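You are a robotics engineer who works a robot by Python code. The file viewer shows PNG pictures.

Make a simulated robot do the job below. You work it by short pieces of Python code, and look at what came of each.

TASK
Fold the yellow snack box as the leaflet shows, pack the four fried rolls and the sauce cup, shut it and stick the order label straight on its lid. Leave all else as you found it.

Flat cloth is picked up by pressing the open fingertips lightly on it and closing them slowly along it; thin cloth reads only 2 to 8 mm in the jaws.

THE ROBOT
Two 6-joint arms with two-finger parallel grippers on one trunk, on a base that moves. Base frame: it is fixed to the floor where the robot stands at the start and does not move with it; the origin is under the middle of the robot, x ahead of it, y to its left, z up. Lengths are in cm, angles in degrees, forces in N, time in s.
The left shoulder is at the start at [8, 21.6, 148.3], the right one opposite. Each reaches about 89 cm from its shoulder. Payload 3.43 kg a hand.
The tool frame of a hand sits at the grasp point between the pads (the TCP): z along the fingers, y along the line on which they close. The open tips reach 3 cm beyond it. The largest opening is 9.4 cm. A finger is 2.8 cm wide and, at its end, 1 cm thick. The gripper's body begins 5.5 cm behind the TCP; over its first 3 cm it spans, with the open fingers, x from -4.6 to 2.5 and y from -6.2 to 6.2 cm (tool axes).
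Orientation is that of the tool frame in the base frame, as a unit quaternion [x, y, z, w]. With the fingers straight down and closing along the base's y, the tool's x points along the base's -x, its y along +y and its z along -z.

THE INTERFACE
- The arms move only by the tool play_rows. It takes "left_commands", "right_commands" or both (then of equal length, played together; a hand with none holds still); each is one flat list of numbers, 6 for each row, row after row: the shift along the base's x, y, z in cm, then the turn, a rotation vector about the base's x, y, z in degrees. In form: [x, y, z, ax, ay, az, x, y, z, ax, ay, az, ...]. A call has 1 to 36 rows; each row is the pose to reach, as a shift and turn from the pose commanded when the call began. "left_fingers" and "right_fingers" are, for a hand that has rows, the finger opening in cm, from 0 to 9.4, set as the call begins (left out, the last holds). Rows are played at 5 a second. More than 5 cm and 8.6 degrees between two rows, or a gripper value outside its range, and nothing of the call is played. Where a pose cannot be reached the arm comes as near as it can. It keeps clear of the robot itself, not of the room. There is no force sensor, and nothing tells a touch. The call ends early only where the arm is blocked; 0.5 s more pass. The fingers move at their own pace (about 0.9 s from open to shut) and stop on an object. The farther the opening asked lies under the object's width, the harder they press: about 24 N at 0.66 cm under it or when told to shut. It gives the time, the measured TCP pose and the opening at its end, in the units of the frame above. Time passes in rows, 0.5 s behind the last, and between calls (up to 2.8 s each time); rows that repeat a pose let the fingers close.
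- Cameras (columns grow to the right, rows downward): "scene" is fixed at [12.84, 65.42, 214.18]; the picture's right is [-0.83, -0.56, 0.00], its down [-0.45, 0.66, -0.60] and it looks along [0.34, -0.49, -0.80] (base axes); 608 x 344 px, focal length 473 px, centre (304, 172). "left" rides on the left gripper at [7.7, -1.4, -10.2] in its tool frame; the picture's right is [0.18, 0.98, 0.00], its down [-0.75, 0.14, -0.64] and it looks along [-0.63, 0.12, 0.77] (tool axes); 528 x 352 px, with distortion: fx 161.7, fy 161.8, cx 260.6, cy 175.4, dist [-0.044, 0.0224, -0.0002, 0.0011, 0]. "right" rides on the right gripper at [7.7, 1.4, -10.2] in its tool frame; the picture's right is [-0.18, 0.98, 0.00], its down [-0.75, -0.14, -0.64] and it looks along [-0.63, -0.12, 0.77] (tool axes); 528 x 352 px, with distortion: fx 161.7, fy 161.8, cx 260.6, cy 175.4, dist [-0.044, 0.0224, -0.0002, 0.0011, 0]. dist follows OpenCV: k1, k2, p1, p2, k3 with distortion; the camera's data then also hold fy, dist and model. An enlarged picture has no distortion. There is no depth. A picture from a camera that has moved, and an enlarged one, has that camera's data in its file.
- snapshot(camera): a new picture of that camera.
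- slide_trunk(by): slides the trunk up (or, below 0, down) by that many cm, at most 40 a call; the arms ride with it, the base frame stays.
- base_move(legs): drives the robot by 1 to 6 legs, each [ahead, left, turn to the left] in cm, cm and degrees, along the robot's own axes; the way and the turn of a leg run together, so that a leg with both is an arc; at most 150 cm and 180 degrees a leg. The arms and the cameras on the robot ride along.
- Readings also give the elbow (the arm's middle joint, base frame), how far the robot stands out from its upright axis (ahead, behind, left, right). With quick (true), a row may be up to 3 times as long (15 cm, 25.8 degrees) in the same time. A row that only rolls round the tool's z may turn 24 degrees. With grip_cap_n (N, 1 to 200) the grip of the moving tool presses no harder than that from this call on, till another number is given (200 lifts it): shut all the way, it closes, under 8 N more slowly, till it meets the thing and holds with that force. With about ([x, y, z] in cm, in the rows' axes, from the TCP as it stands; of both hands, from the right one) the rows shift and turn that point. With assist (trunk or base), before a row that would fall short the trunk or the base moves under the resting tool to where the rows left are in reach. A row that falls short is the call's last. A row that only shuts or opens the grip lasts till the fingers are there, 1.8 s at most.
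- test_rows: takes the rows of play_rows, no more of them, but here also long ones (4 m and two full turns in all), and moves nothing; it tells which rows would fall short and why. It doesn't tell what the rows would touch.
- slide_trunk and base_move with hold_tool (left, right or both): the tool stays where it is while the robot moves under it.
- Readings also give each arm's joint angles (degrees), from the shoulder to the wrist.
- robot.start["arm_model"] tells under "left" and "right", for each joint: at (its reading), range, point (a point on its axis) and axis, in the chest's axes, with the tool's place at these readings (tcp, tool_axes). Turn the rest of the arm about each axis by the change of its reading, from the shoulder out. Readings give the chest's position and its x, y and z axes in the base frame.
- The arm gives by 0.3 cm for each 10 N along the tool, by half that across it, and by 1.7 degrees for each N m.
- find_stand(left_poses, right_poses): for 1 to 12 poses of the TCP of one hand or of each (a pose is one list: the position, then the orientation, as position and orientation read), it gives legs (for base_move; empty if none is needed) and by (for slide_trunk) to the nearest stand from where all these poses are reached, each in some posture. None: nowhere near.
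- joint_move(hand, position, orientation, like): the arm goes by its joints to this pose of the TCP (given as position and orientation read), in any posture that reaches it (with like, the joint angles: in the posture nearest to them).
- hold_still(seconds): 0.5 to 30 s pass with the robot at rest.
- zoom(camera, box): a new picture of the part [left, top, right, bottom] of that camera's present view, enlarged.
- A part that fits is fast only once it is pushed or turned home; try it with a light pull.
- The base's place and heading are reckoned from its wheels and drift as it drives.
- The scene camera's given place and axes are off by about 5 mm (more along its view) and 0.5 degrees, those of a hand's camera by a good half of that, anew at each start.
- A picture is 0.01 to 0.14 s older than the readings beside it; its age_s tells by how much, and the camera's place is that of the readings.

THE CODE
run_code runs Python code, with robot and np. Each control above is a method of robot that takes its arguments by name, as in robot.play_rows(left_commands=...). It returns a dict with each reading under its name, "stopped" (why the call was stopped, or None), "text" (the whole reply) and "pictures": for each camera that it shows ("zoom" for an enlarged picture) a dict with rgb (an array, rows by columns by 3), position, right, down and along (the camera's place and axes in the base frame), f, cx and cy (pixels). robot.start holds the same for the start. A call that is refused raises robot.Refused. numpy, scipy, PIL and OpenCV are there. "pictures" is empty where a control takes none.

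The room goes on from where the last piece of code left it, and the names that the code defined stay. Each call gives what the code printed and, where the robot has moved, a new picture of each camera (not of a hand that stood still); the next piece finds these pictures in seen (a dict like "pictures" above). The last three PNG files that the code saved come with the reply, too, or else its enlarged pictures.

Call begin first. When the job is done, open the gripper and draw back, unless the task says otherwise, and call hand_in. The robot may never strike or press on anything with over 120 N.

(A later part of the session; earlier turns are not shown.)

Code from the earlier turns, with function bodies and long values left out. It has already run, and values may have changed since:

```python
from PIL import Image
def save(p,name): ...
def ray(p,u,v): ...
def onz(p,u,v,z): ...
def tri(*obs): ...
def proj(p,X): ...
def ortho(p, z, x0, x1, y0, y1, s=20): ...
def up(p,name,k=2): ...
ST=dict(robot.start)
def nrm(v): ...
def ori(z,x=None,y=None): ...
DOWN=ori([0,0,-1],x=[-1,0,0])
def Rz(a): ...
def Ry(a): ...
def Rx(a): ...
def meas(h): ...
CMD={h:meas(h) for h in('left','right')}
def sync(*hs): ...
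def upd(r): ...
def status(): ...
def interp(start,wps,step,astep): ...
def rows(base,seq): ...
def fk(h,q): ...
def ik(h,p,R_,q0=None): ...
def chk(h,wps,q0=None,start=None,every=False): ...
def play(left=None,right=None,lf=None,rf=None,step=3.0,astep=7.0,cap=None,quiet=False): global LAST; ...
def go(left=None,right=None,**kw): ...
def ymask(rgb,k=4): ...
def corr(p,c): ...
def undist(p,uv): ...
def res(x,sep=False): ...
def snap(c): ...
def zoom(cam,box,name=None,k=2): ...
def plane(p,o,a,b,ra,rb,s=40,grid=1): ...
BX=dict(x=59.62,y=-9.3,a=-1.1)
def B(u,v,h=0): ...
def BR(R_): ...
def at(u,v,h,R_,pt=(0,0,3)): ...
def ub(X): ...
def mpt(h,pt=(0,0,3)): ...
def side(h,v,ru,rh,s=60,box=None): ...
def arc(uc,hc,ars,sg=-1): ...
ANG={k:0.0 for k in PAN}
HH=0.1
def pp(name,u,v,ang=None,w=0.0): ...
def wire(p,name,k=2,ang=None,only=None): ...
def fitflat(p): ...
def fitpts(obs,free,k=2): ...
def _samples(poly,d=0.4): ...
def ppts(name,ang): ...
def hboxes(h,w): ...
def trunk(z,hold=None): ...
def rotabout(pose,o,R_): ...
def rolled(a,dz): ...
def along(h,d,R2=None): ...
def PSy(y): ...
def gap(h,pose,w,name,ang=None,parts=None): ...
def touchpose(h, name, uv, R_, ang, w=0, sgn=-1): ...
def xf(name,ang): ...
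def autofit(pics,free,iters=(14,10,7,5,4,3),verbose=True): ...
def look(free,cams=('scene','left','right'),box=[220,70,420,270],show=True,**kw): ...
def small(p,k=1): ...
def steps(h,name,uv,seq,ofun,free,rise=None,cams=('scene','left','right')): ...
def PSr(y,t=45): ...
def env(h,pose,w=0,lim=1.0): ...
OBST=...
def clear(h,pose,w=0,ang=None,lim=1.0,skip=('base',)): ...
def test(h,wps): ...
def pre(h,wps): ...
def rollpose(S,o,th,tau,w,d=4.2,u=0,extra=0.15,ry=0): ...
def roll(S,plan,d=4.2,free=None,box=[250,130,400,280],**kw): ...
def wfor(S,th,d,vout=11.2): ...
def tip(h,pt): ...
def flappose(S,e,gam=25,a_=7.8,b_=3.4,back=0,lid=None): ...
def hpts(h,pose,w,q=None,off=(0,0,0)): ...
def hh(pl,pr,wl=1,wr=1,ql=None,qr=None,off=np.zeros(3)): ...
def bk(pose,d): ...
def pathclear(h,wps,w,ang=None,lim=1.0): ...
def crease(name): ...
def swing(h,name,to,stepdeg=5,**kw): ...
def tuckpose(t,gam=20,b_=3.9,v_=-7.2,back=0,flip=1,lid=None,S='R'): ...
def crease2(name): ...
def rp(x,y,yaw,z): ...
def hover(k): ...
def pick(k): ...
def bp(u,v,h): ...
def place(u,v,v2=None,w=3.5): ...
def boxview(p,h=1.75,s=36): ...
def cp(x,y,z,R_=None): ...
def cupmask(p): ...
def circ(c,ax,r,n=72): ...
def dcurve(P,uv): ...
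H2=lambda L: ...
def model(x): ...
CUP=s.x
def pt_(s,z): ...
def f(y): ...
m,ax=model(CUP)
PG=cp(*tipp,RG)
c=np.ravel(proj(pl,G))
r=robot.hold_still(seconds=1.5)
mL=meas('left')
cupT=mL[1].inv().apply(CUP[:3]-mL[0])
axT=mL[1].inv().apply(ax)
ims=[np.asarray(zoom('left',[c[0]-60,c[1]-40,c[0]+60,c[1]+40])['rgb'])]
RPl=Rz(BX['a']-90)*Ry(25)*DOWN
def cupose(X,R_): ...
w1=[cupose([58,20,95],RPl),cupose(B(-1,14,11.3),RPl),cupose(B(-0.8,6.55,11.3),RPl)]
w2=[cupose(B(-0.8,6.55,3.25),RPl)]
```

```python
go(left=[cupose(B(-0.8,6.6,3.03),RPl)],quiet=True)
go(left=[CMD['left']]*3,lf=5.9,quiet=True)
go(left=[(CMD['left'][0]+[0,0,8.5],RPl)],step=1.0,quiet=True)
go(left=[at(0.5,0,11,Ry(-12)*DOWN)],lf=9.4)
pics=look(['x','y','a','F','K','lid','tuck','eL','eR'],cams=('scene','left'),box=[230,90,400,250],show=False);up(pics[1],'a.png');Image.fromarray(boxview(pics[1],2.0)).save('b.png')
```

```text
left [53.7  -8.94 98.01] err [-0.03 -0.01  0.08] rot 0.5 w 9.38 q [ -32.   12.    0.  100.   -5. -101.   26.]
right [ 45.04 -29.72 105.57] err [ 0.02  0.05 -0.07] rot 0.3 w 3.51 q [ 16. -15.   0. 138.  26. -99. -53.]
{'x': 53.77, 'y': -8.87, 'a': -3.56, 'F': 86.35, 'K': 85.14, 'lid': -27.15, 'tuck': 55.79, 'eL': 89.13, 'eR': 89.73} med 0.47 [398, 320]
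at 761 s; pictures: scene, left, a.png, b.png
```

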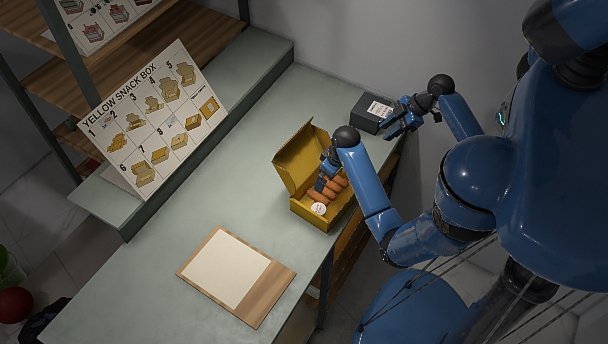

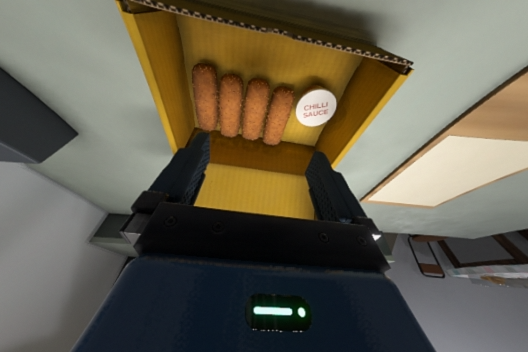

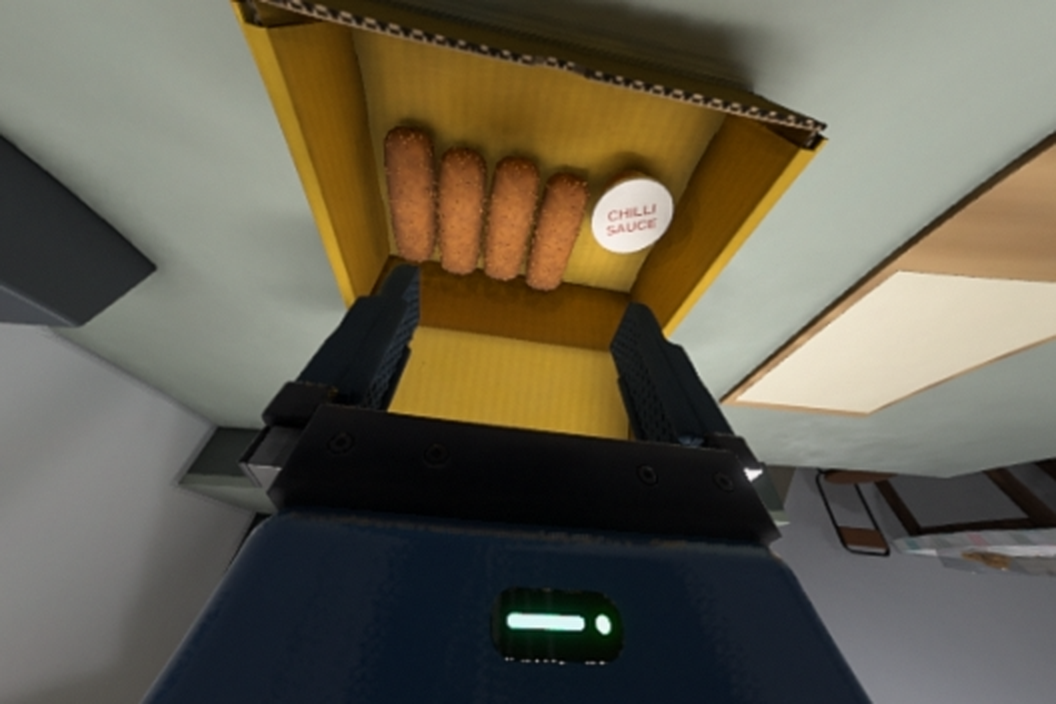

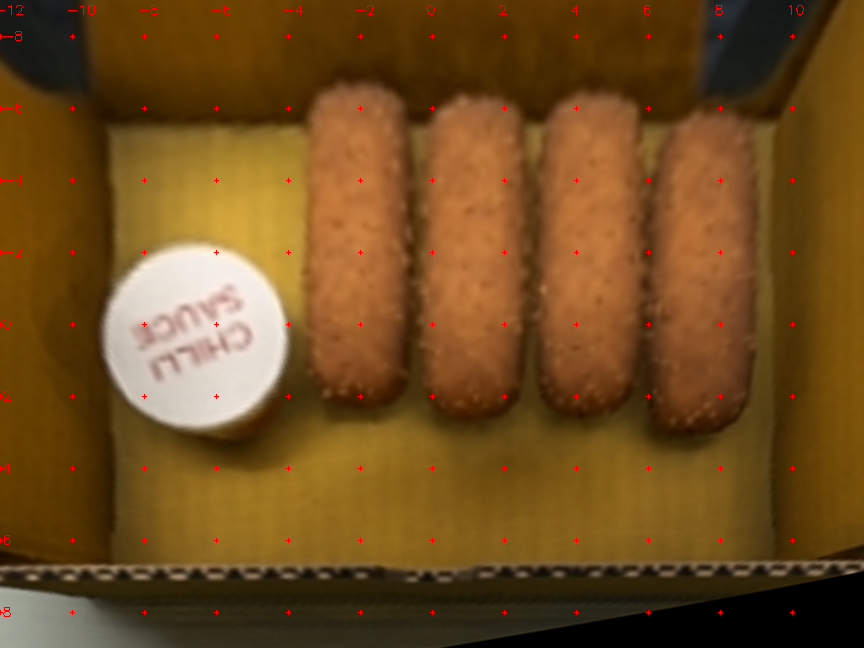

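```python
ANG.update(K=85.2,lid=-27,tuck=55,F=86)
OBST[:]=[o for o in OBST if o[0] not in('food','tray')]+[('tray',(46.5,18.5,80),(77.5,39,85.0))]
def tp(L,t,back=0,gam=-14): return tuckpose(t,gam,b_=3.85,v_=7.7,back=back,flip=1,lid=L,S='L')
for cz in(138,135):
    off=np.array([0,0,cz-ST['chest position'][2]]);q=[10,30,0,60,85,-90,70];print(cz)
    for L,t,b in((-27,55,5),(-27,55,0),(0,55,0),(25,55,0),(45,55,0),(55,98,0),(66,100,0),(72,100,0),(72,100,5)):
        x_,a=tp(L,t,b);q,e=ik('left',x_[0]-off,x_[1],q)
        print(L,t,np.round(q),round(e,2),fk('left',q)[2][5]+off,np.round(pp('tuck',34,0,{**ANG,**a}),2),[s for s in clear('left',x_,0.25,a,lim=1.2) if '/tuck' not in s])
    for L in(60,72,95):
        X=pp('lid',24.5,-3,{**ANG,'lid':L});P=at(X[0],X[1],X[2]+0.3,Ry(-20)*DOWN);q,e=ik('right',P[0]-off,P[1]);print('A',L,np.round(q),round(e,2),hh(tp(min(L,72),100)[0],P))
```

```text
138
-27 55 [  12.   52.    0.   12.   92. -111.   43.] 1.8 [ 69.99  25.46 101.27] [12.58  0.   24.39] []
-27 55 [   7.   52.    0.   12.   95. -109.   43.] 0.41 [ 70.86  20.64 101.36] [12.58  0.   24.39] ['fin+/eL 1.2']
0 55 [   8.   30.    0.   58.   99. -113.   40.] 0.0 [ 65.89  20.94 103.6 ] [ 4.11  0.   24.71] ['fin+/eL 1.2']
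25 55 [  10.   19.    0.   76.   96. -115.   21.] 0.48 [ 59.91  21.19 103.5 ] [-3.07  0.   21.54] ['fin+/eL 1.2']
45 55 [  11.   11.    0.   83.   91. -115.   -1.] 1.27 [ 55.24  21.22 101.65] [-7.42  0.   16.99] ['fin+/eL 1.2']
55 98 [  12.    8.    0.   86.   79. -113.  -58.] 0.0 [ 53.63  21.7  101.38] [-6.25  0.   10.6 ] ['tip+/eL -0.1', 'fin+/eL 0.5', 'tip-/eL 1.1', 'fin-/eL 1.2']
66 100 [  13.    6.    0.   86.   76. -110.  -74.] 0.0 [51.76 21.82 99.36] [-6.49  0.    7.8 ] ['tip+/eL -0.1', 'fin+/eL 0.5', 'tip-/eL 1.0', 'fin-/eL 1.1']
72 100 [  13.    5.    0.   85.   75. -109.  -82.] 0.0 [50.94 21.87 98.1 ] [-6.5   0.    6.32] ['tip+/fL 0.8', 'tip+/oL 0.5', 'tip+/sL 0.4', 'tip+/iL 0.4', 'tip+/eL -0.1', 'fin+/fL 0.9', 'fin+/oL 0.5', 'fin+/sL 0.5', 'fin+/iL 1.0', 'fin+/eL 0.5', 'tip-/F 0.6', 'tip-/fL 1.1', 'tip-/oL 0.8', 'tip-/sL 0.6', 'tip-/iL 0.6', 'tip-/eL 1.0', 'fin-/oL 0.8', 'fin-/sL 0.8', 'fin-/iL 1.2', 'fin-/eL 1.1']
72 100 [  19.    7.    0.   83.   75. -115.  -83.] 0.16 [51.41 26.63 99.26] [-6.5   0.    6.32] []
A 60 [ -31.    8.    0.  120.  -12. -111.   28.] 0.0 [np.float64(8.7)]
A 72 [ -32.    5.    0.  119.  -12. -108.   30.] 0.0 [np.float64(9.0)]
A 95 [ -33.    2.    0.  116.  -12. -101.   32.] 0.0 [np.float64(6.5)]
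135
-27 55 [  12.   54.    0.   12.   94. -113.   46.] 0.66 [ 71.32  25.44 100.4 ] [12.58  0.   24.39] []
-27 55 [   7.   59.    0.    2.   94. -111.   39.] 0.51 [ 71.98  20.55 100.7 ] [12.58  0.   24.39] ['fin+/eL 1.2']
0 55 [   6.   58.    0.    2.   88. -115.   10.] 6.0 [ 71.69  19.68 100.05] [ 4.11  0.   24.71] ['fin+/eL 1.2']
25 55 [   6.   55.    0.    2.   81. -115.  -20.] 10.41 [69.51 19.03 96.57] [-3.07  0.   21.54] ['fin+/eL 1.2']
45 55 [   6.   50.    0.    2.   74. -115.  -45.] 11.71 [66.37 19.21 92.38] [-7.42  0.   16.99] ['fin+/eL 1.2']
55 98 [   9.   49.    0.    2.   69. -115. -100.] 11.03 [64.81 21.07 90.8 ] [-6.25  0.   10.6 ] ['tip+/eL -0.1', 'fin+/eL 0.5', 'tip-/eL 1.1', 'fin-/eL 1.2']
66 100 [  10.   46.    0.    2.   68. -115. -116.] 10.84 [62.53 21.94 88.44] [-6.49  0.    7.8 ] ['tip+/eL -0.1', 'fin+/eL 0.5', 'tip-/eL 1.0', 'fin-/eL 1.1']
72 100 [  11.   44.    0.    2.   69. -113. -123.] 10.59 [61.26 22.25 87.19] [-6.5   0.    6.32] ['tip+/fL 0.8', 'tip+/oL 0.5', 'tip+/sL 0.4', 'tip+/iL 0.4', 'tip+/eL -0.1', 'fin+/fL 0.9', 'fin+/oL 0.5', 'fin+/sL 0.5', 'fin+/iL 1.0', 'fin+/eL 0.5', 'tip-/F 0.6', 'tip-/fL 1.1', 'tip-/oL 0.8', 'tip-/sL 0.6', 'tip-/iL 0.6', 'tip-/eL 1.0', 'fin-/oL 0.8', 'fin-/sL 0.8', 'fin-/iL 1.2', 'fin-/eL 1.1']
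72 100 [  17.   46.    0.    2.   65. -115. -123.] 10.37 [61.56 27.55 88.8 ] [-6.5   0.    6.32] []
A 60 [ -31.   10.    0.  123.  -12. -115.   27.] 0.35 [np.float64(8.7)]
A 72 [ -32.    8.    0.  122.  -12. -113.   29.] 0.0 [np.float64(9.0)]
A 95 [ -33.    4.    0.  119.  -12. -106.   31.] 0.0 [np.float64(6.5)]
at 761 s; pictures: none, as the robot has not moved
```

```python
print({k:v for k,v in ST.items() if 'stand' in k})
for o3 in((2,9,138.5),(1.5,12,139)):
    off=np.array([o3[0],o3[1],o3[2]-ST['chest position'][2]]);q=[10,30,0,60,85,-90,70];print(o3)
    for L,t,b in((-27,55,5),(-27,55,0),(0,55,0),(25,55,0),(45,55,0),(55,98,0),(66,100,0),(72,100,0),(72,100,5)):
        x_,a=tp(L,t,b);q,e=ik('left',x_[0]-off,x_[1],q)
        print(L,t,np.round(q),round(e,2),fk('left',q)[2][3]+off)
    for L in(60,72,95):
        X=pp('lid',24.5,-3,{**ANG,'lid':L});P=at(X[0],X[1],X[2]+0.3,Ry(-20)*DOWN);q,e=ik('right',P[0]-off,P[1]);print('A',L,np.round(q),round(e,2))
```

```text
{'stands out': [51.4, 38.5, 36.5, 36.5]}
(2, 9, 138.5)
-27 55 [   3.   50.    0.   12.   96. -106.   41.] 0.09 [ 45.64  24.02 118.01]
-27 55 [  -2.   40.    0.   34.  101. -100.   52.] 0.0 [ 41.84  21.56 113.29]
0 55 [  -2.   25.    0.   65.   99. -103.   41.] 0.0 [ 34.14  21.88 107.18]
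25 55 [  -1.   15.    0.   80.   95. -105.   21.] 0.0 [ 28.36  22.1  104.41]
45 55 [  -1.    8.    0.   86.   90. -106.   -1.] 0.0 [ 24.26  22.23 103.14]
55 98 [  -1.    4.    0.   91.   79. -101.  -55.] 0.0 [ 21.69  22.31 102.6 ]
66 100 [ -1.   1.   0.  90.  77. -97. -71.] 0.0 [ 19.93  22.35 102.35]
72 100 [ -1.  -0.   0.  89.  76. -95. -79.] 0.0 [ 19.25  22.36 102.27]
72 100 [   7.    1.    0.   90.   76. -103.  -79.] 0.0 [ 19.91  22.94 102.35]
A 60 [ -18.   -0.    0.  129.   -8. -110.   18.] 0.0
A 72 [ -19.   -3.    0.  129.   -8. -106.   19.] 0.0
A 95 [-19.  -8.   0. 125.  -8. -98.  20.] 0.0
(1.5, 12, 139)
-27 55 [   0.   50.    0.   12.   97. -103.   40.] 0.54 [ 45.12  25.47 118.43]
-27 55 [ -5.  45.   0.  24. 101. -99.  46.] 0.0 [ 43.19  23.01 115.98]
0 55 [ -5.  26.   0.  62.  99. -99.  39.] 0.0 [ 34.37  23.72 108.17]
25 55 [  -5.   16.    0.   78.   94. -102.   19.] 0.0 [ 28.51  24.19 105.18]
45 55 [  -5.    9.    0.   84.   89. -102.   -2.] 0.0 [ 24.44  24.54 103.82]
55 98 [ -5.   5.   0.  88.  78. -96. -55.] 0.0 [ 21.86  24.77 103.23]
66 100 [ -5.   2.   0.  88.  77. -93. -71.] 0.0 [ 20.14  24.92 102.94]
72 100 [ -6.   1.   0.  87.  76. -91. -79.] 0.0 [ 19.48  24.98 102.86]
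72 100 [  2.   2.   0.  89.  76. -99. -79.] 0.0 [ 19.76  25.58 102.89]
A 60 [ -12.   -1.    0.  129.   -6. -109.   13.] 0.0
A 72 [ -13.   -4.    0.  129.   -6. -105.   14.] 0.0
A 95 [-13.  -8.   0. 125.  -6. -97.  15.] 0.0
at 761 s; pictures: none, as the robot has not moved
```

```python
wl=[at(-2,8,15,Ry(-20)*Rz(-20)*DOWN),(np.array([52,12,106.]),Ry(-25)*Rx(-45)*Rz(-40)*DOWN)]
wr=[at(-3,-20,14,Ry(-30)*Rx(35)*Rz(60)*DOWN)]
pathclear('left',wl,9.4,lim=1.5);pathclear('right',wr,3.5,lim=2)
go(left=wl,right=wr,lf=3.5,rf=0)
r=robot.base_move(legs=[[1.8,9,0]],hold_tool='right');upd(r);sync();print(r['stopped'],ST['chest position'],ST['robot x, y, heading'])
trunk(138.5,hold='right');sync();status()
pics=look(['x','y','a','F','K','lid','tuck','eL','eR'],box=[230,90,400,250],show=False);wire(pics[0],'a.png');wire(pics[2],'b.png')
```

```text
left [ 51.76  11.95 106.03] err [-0.24 -0.05  0.03] rot 0.5 w 3.48 q [  22.    2.    0.  115.   53. -106.  -52.]
right [ 48.03 -30.25 100.07] err [-0.17  0.03 -0.06] rot 0.2 w 0.02 q [ 24. -11.   0. 119.  43. -93. -82.]
None [7.47, 0.93, 144.63] [7.34, 1.09, -0.1]
chest [7.51, 1.07, 138.24]
left [53.82 21.14 99.89] err [0. 0. 0.] rot 0.0 w 3.48 q [  22.    2.    0.  115.   53. -106.  -52.]
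right [ 48.37 -29.79 100.14] err [0. 0. 0.] rot 0.0 w 0.02 q [  41.   -2.    0.  123.   49. -112.  -84.]
{'x': 53.7, 'y': -8.78, 'a': -3.41, 'F': 88.23, 'K': 85.54, 'lid': -26.73, 'tuck': 52.78, 'eL': 88.2, 'eR': 89.74} med 0.32 [588, 459, 494]
at 768 s; pictures: scene, right, left, a.png, b.png
```

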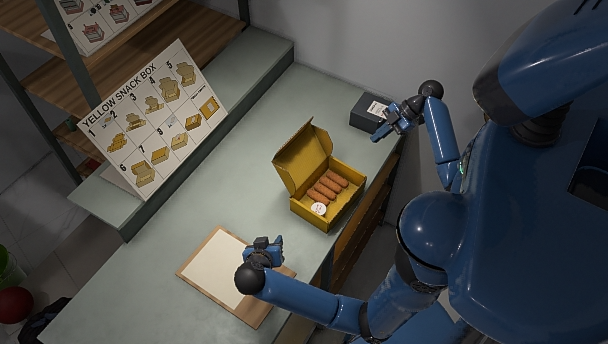

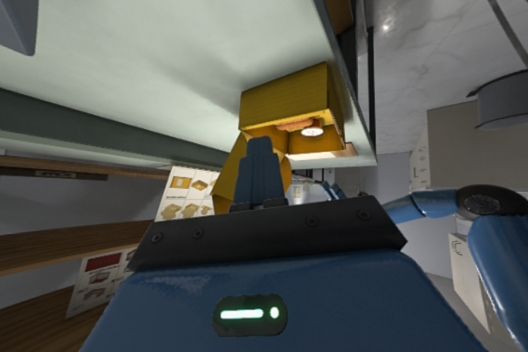

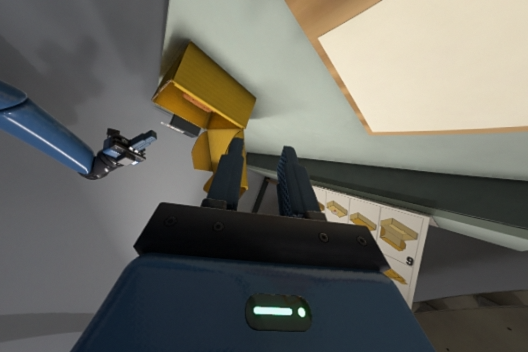

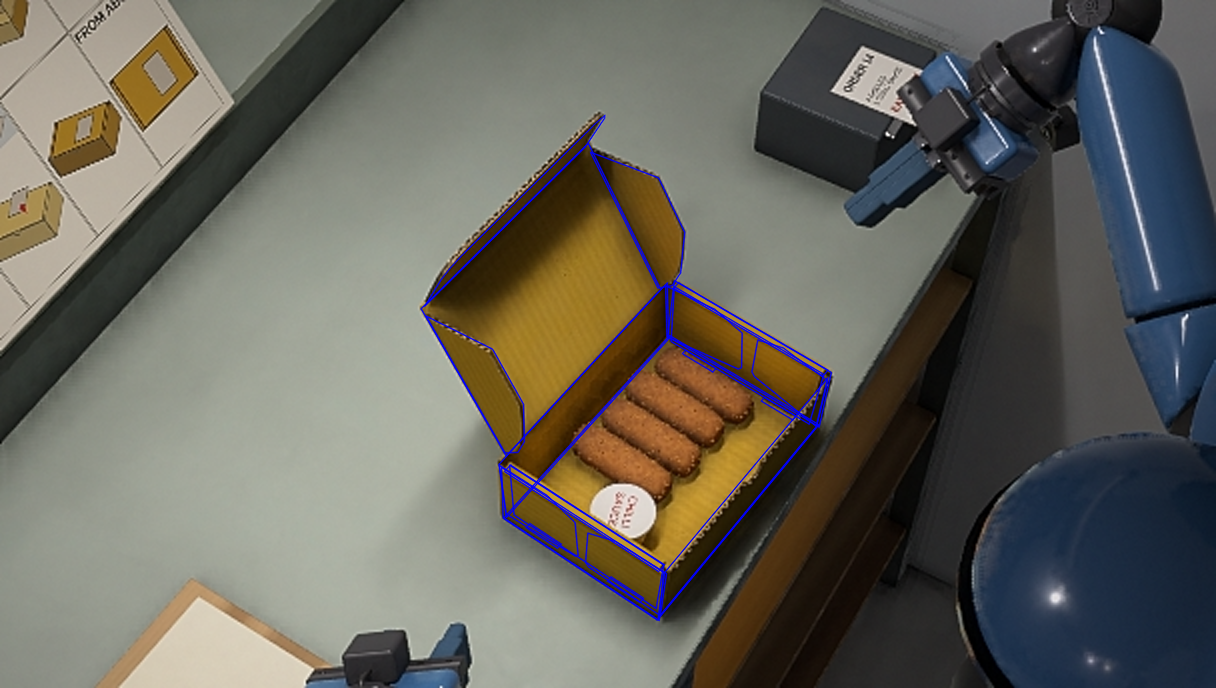

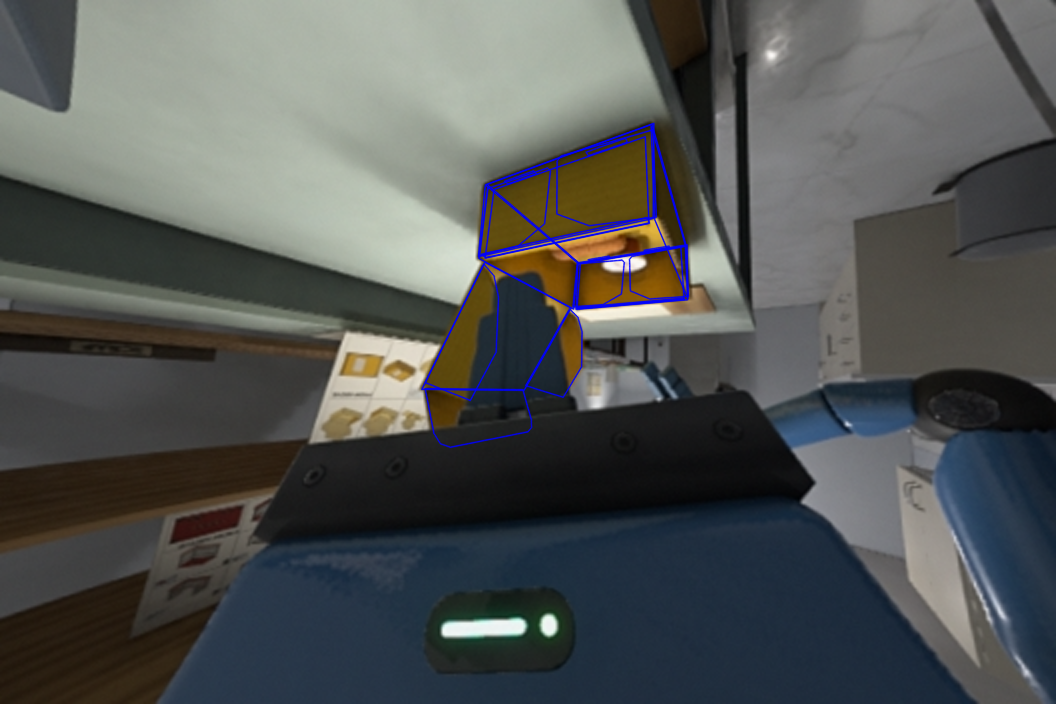

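```python
def jpath(h,P,q1guess,n=10):
    q0=np.array(ST[h+'_joint angles'],float);q1,e=ik(h,*P,q1guess);print('goal q',np.round(q1),round(e,2))
    return [fk(h,q0+(q1-q0)*t)[:2] for t in np.linspace(0,1,n+1)[1:-1]]+[P]
ANG.update(K=85.3,lid=-26.6,tuck=53.5,F=86.5)
x5,_=tp(-26.6,53.5,4.5,gam=-8)
wl=jpath('left',x5,[3,40,0,40,92,-104,45]);print([np.round(w[0]) for w in wl]);pathclear('left',wl,3.5,lim=1.5);print(pre('left',wl))
go(left=wl)
pics=look(['x','y','a','K','lid','tuck'],box=[230,90,400,250],show=False);wire(pics[0],'a.png');wire(pics[1],'b.png')
```

```text
goal q [   3.   36.    0.   45.   96. -101.   60.] 0.0
[array([ 56.,  20., 100.]), array([ 57.,  18., 100.]), array([ 59.,  17., 100.]), array([ 60.,  15., 100.]), array([ 62.,  13., 101.]), array([ 63.,  12., 101.]), array([ 65.,  10., 102.]), array([ 66.,   9., 103.]), array([ 67.,   7., 104.]), array([ 68.,   6., 105.])]
[]
left [ 68.3    5.58 105.54] err [-0.09  0.08  0.14] rot 0.2 w 3.48 q [   3.   36.    0.   46.   96. -101.   60.]
right [ 48.32 -29.86 100.07] err [-0.05 -0.07 -0.07] rot 0.3 w 0.02 q [  41.   -2.    0.  123.   49. -112.  -84.]
{'x': 53.76, 'y': -8.86, 'a': -3.27, 'K': 85.54, 'lid': -26.83, 'tuck': 53.14} med 0.50 [579, 365, 503]
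at 774 s; pictures: scene, left, a.png, b.png
```

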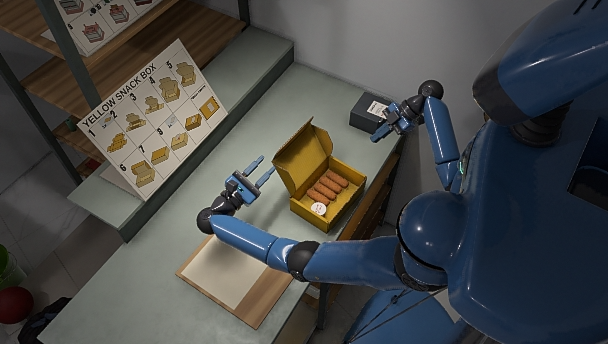

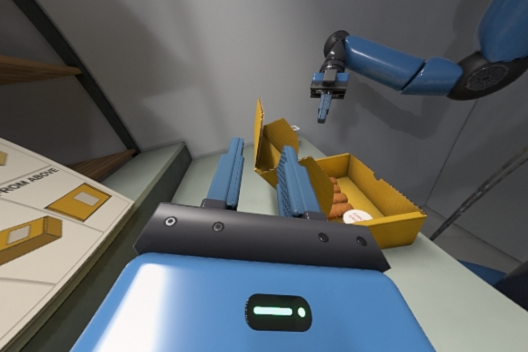

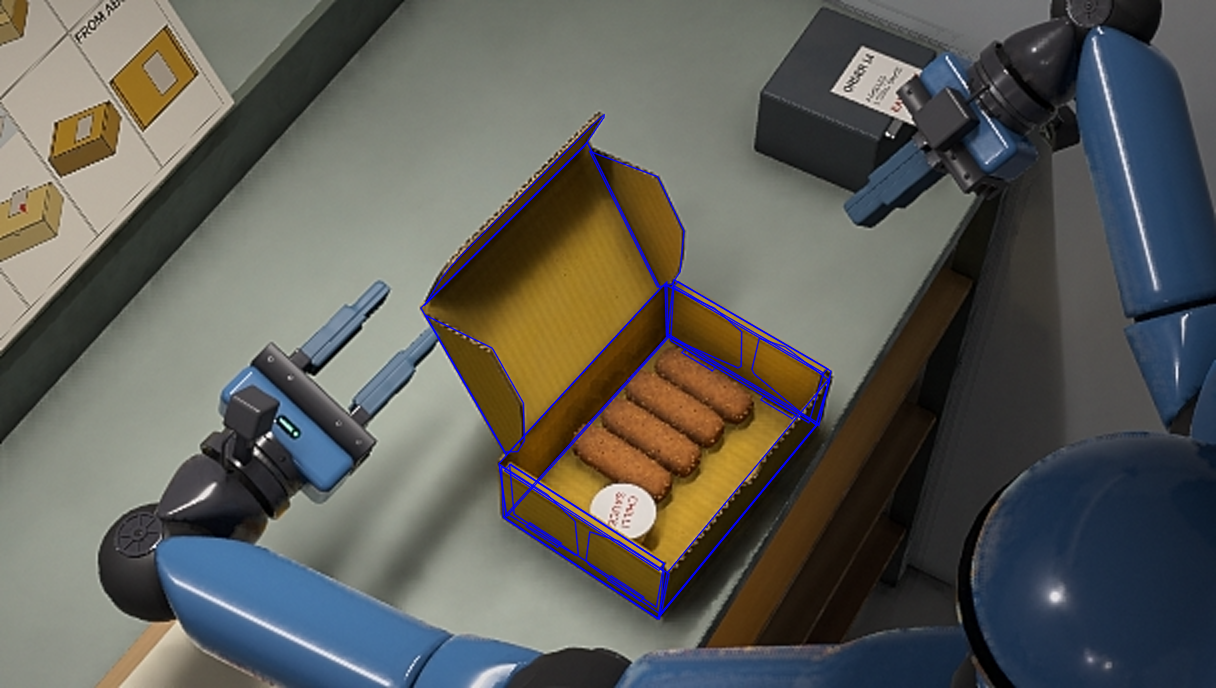

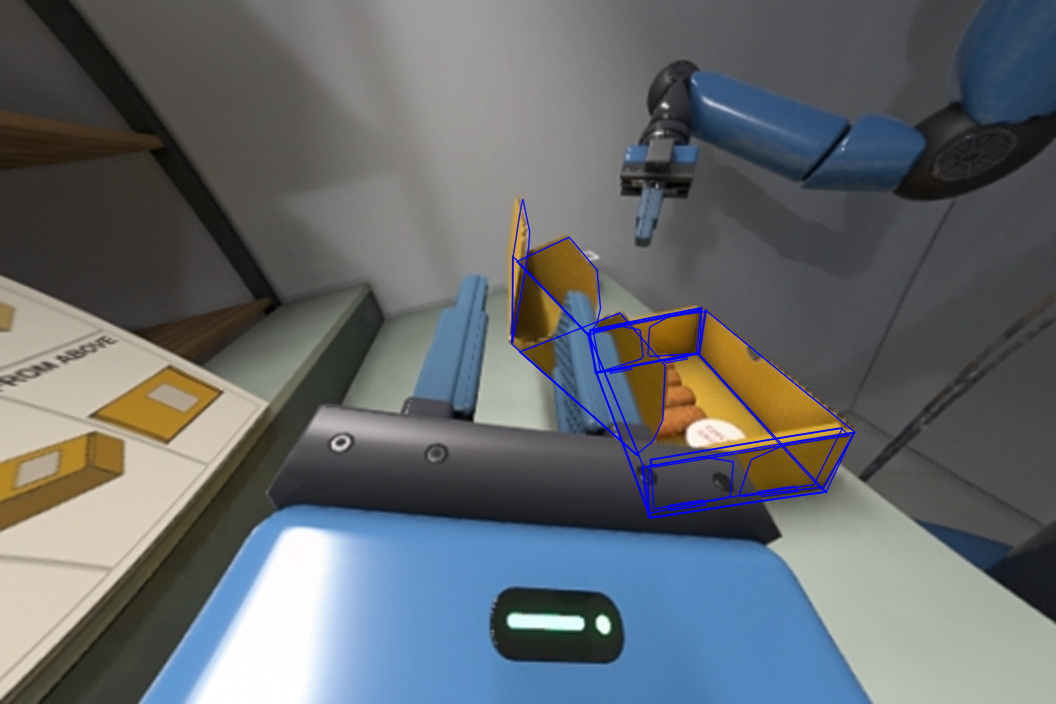

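```python
x0,_=tp(-26.7,53.2);xb,_=tp(-26.7,53.2,2.5,gam=-12);print(clear('left',x0,1.8,lim=0.8))
go(left=[xb,xb],lf=1.8,step=1.0,quiet=True);go(left=[x0],step=0.8,quiet=True)
p=zoom('left',[190,70,340,210],'a.png')
go(left=[x0]*3,lf=0,cap=18)
def hinge(): return (B(*pp('K',13.95,0)),B(0,-1,0)-B(0,0,0))
ANG.update(K=85.4,lid=-26.7);CRZ=hinge()
swing('left','lid',12,stepdeg=4);L0=ANG['lid']
pics=look(['x','y','a','K','lid','tuck'],box=[230,90,400,250],show=False);wire(pics[0],'b.png');wire(pics[2],'c.png')
```

```text
['tip-/tuck 0.8']
left [ 67.89   1.07 105.76] err [-0.1   0.11  0.04] rot 0.4 w 0.22 q [ -2.  38.   0.  39. 101. -99.  56.]
right [ 48.31 -29.84 100.08] err [-0.06 -0.05 -0.06] rot 0.2 w 0.02 q [  41.   -2.    0.  123.   49. -112.  -84.]
left [ 57.36   1.75 106.47] err [-0.08  0.19  0.24] rot 0.1 w 0.22 q [  -2.   19.    0.   75.   98. -103.   34.]
right [ 48.29 -29.84 100.09] err [-0.08 -0.05 -0.05] rot 0.2 w 0.02 q [  41.   -2.    0.  123.   49. -112.  -84.]
{'x': 53.33, 'y': -8.59, 'a': -3.76, 'K': 89.3, 'lid': 4.18, 'tuck': 58.79} med 0.51 [447, 331, 481]
at 781 s; pictures: scene, left, a.png, b.png, c.png
```

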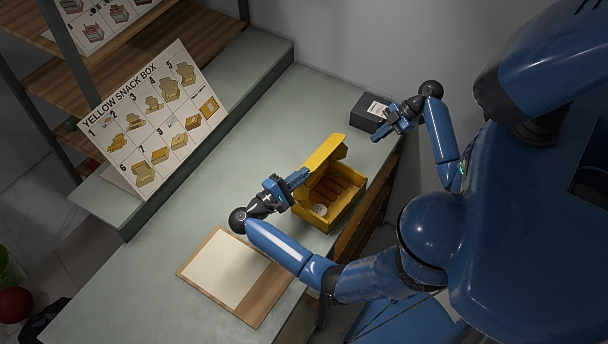

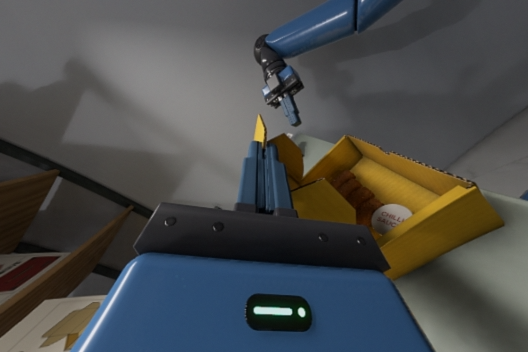

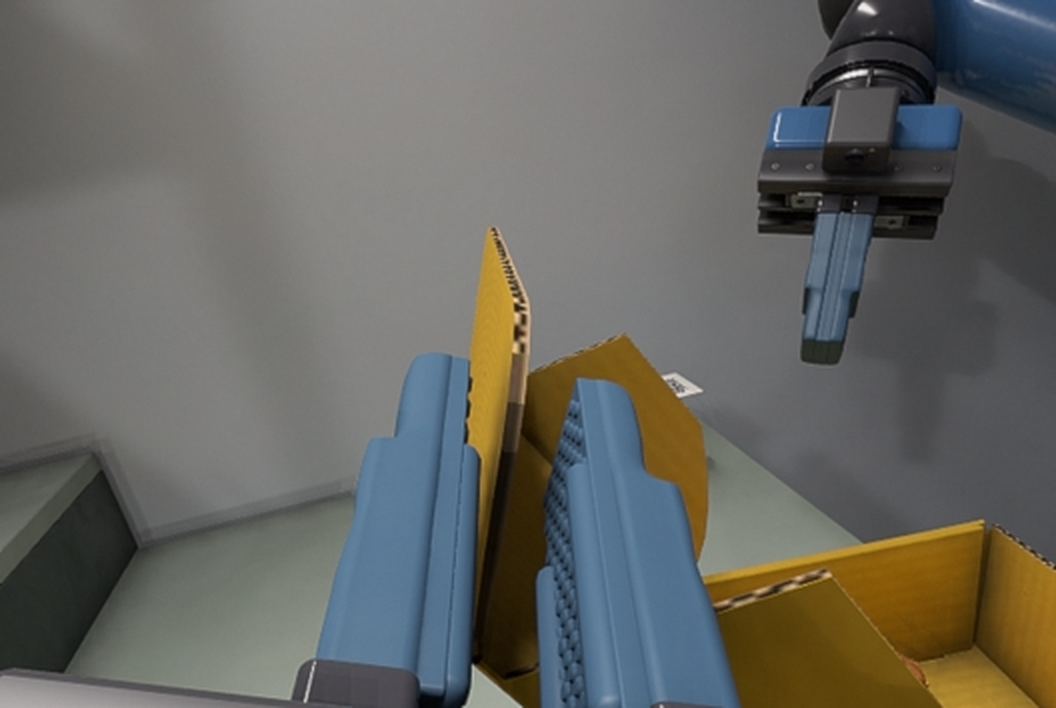

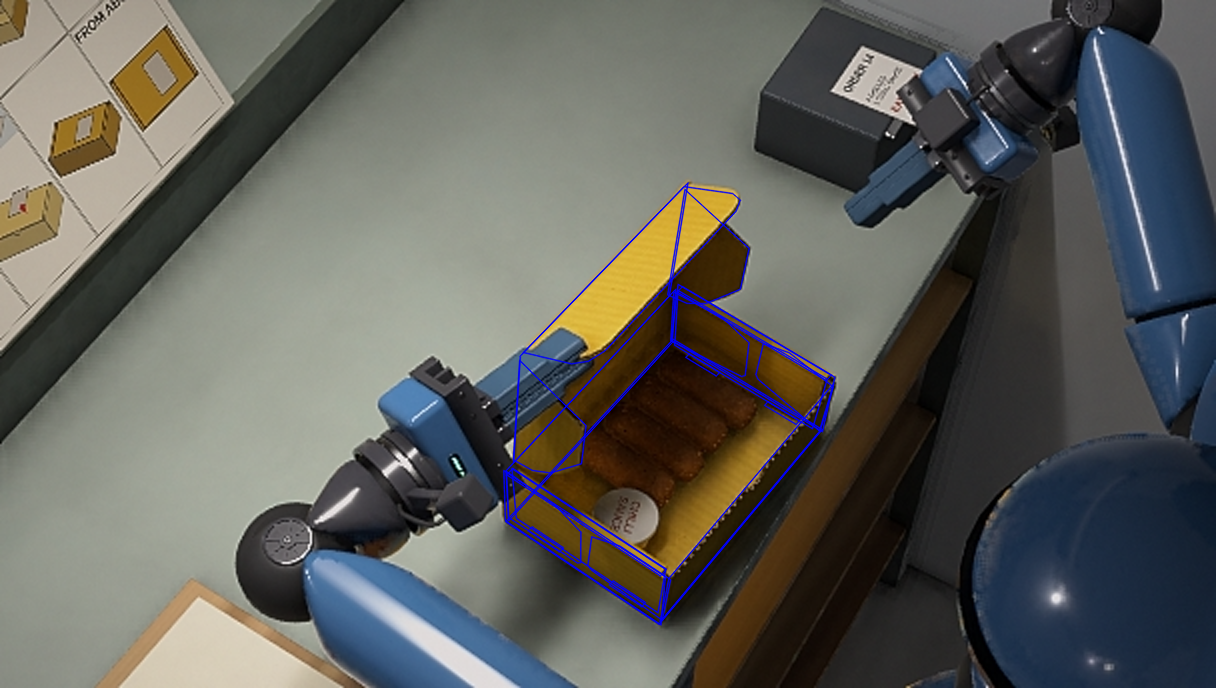

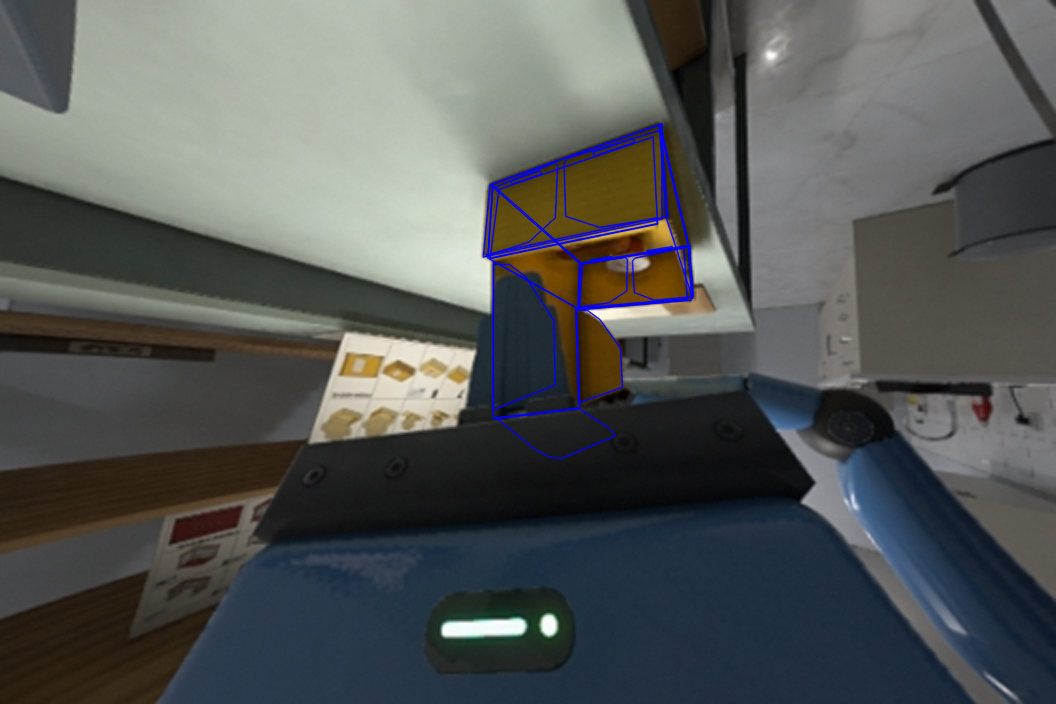

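```python
go(rf=7.0,quiet=True)
for L in(26,42):
    CRZ=hinge();swing('left','lid',L,stepdeg=3)
    pics=look(['x','y','a','F','K','lid','tuck','eL','eR'],box=[260,130,380,245],show=False)
    if L==26: up(pics[0],'a.png')
wire(pics[0],'b.png');wire(pics[2],'c.png')
```

```text
left [ 51.87   1.93 103.87] err [-0.18  0.01  0.13] rot 0.5 w 0.22 q [  -2.   11.    0.   85.   94. -106.   14.]
right [ 48.13 -29.87 100.08] err [-0.24 -0.08 -0.06] rot 0.2 w 7.01 q [  41.   -3.    0.  123.   49. -112.  -84.]
{'x': 53.13, 'y': -8.64, 'a': -4.01, 'F': 89.02, 'K': 89.79, 'lid': 24.91, 'tuck': 61.47, 'eL': 85.15, 'eR': 91.3} med 0.51 [312, 323, 448]
left [ 48.63   2.24 100.68] err [-0.06  0.09  0.13] rot 0.4 w 0.22 q [  -1.    6.    0.   89.   89. -106.   -5.]
right [ 48.15 -29.87 100.07] err [-0.22 -0.08 -0.07] rot 0.2 w 7.01 q [  41.   -3.    0.  123.   49. -112.  -84.]
{'x': 53.15, 'y': -8.57, 'a': -3.98, 'F': 88.26, 'K': 88.54, 'lid': 43.93, 'tuck': 59.03, 'eL': 89.28, 'eR': 90.37} med 0.49 [313, 281, 357]
at 785 s; pictures: scene, right, left, a.png, b.png, c.png
```

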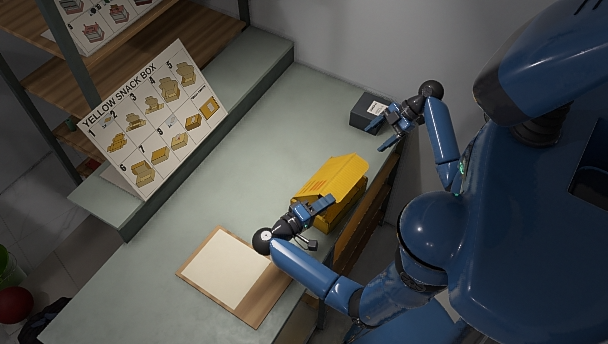

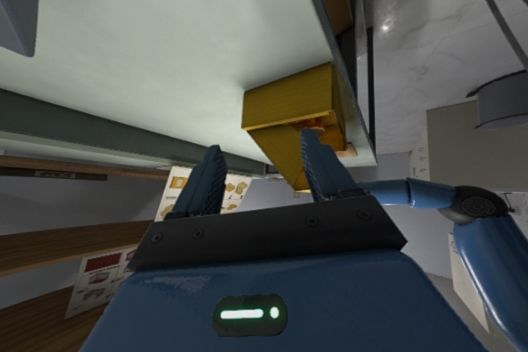

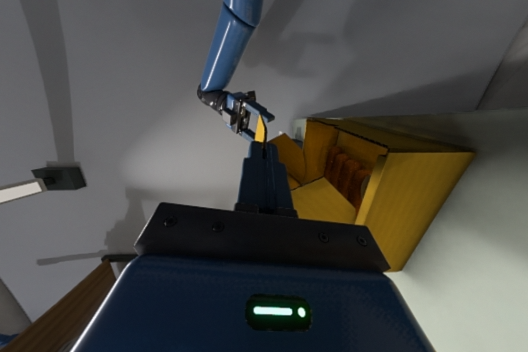

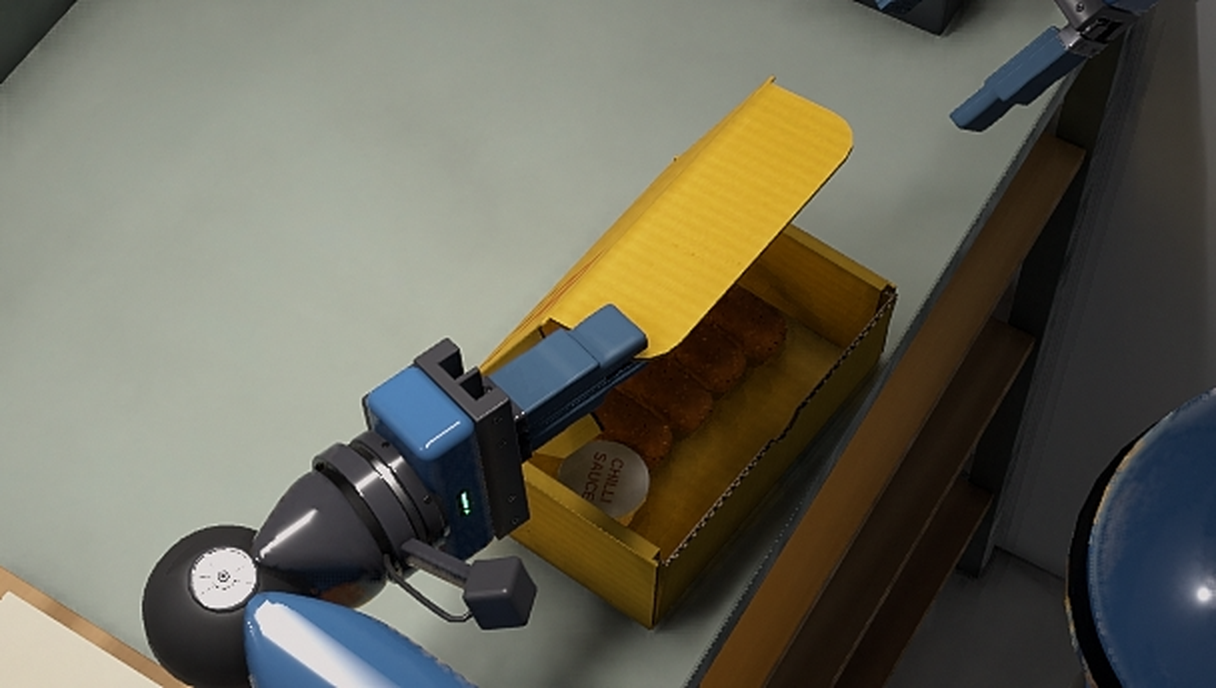

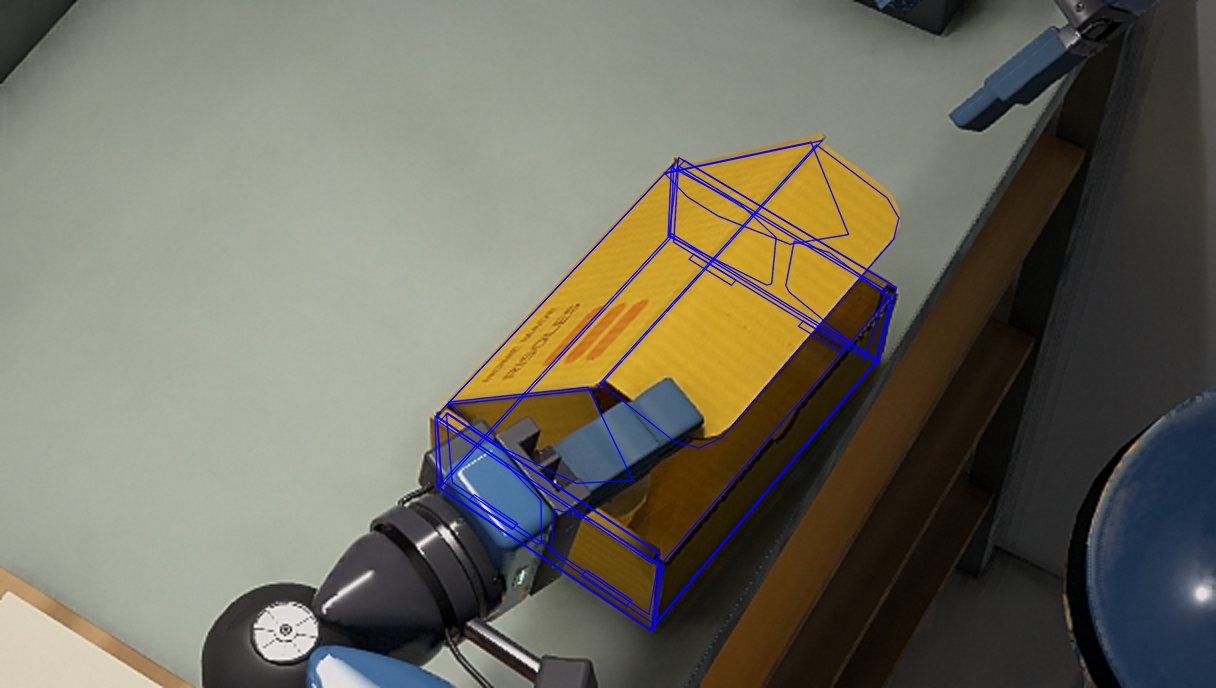

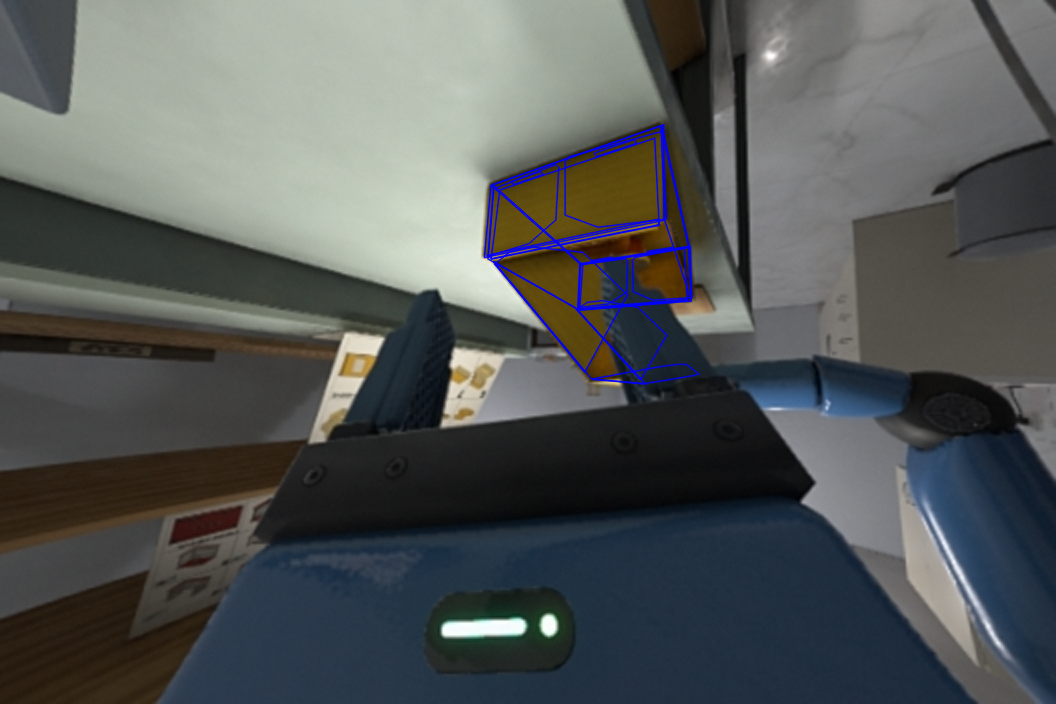

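```python
def flat(name,X):
    M,t=xf(name,ANG);return (np.array(X)-t)@M
def tipflat():
    m=meas('left');return [np.round(flat('tuck',m[0]+m[1].apply(p))-[27.85,0,HH],2) for p in((1.4,0,3),(-1.4,0,3))]
print(tipflat())
go(rf=0,quiet=True)
CRZ=crease2('tuck');swing('left','tuck',96,stepdeg=4)
pics=look(['x','y','a','F','K','lid','tuck'],box=[260,130,380,245],show=False);print(tipflat())
CRZ=hinge();swing('left','lid',148-ANG['K'],stepdeg=3)
pics=look(['x','y','a','F','K','lid','tuck'],box=[260,130,380,245],show=False);print(tipflat())
wire(pics[0],'a.png');wire(pics[1],'b.png')
cr=np.ravel(proj(pics[2],B(-6,-5,8)));p=zoom('right',[cr[0]-54,cr[1]-36,cr[0]+54,cr[1]+36]);wire(p,'c.png')
print('tuck tip',pp('tuck',34,0),'wall top',pp('F',-13.85,0),'hinge',pp('K',13.95,0))
```

```text
[array([ 5.25,  7.89, -0.2 ]), array([ 2.53,  7.23, -0.13])]
left [49.62  2.13 98.92] err [-0.08  0.05  0.09] rot 0.4 w 0.22 q [  -1.    5.    0.   91.   82. -103.  -41.]
right [ 48.18 -29.89 100.05] err [-0.19 -0.1  -0.09] rot 0.2 w 0.0 q [  41.   -3.    0.  123.   49. -112.  -84.]
{'x': 53.49, 'y': -8.56, 'a': -3.93, 'F': 87.47, 'K': 89.4, 'lid': 44.18, 'tuck': 91.9} med 0.71 [361, 360, 475]
[array([ 5.1 ,  7.82, -0.06]), array([ 2.38,  7.15, -0.1 ])]
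left [48.    2.32 95.81] err [-0.11  0.13  0.14] rot 0.5 w 0.22 q [  -1.    1.    0.   91.   79. -100.  -60.]
right [ 48.18 -29.86 100.05] err [-0.19 -0.07 -0.09] rot 0.2 w 0.0 q [  41.   -3.    0.  123.   49. -112.  -84.]
{'x': 53.44, 'y': -8.46, 'a': -4.05, 'F': 88.23, 'K': 89.41, 'lid': 57.98, 'tuck': 88.45} med 0.64 [350, 287, 386]
[array([5.16, 7.78, 0.26]), array([2.45, 7.13, 0.01])]
tuck tip [-7.99  0.    9.35] wall top [-7.31  0.    6.85] hinge [7.17 0.   6.95]
at 793 s; pictures: scene, right, left, a.png, b.png, c.png
```

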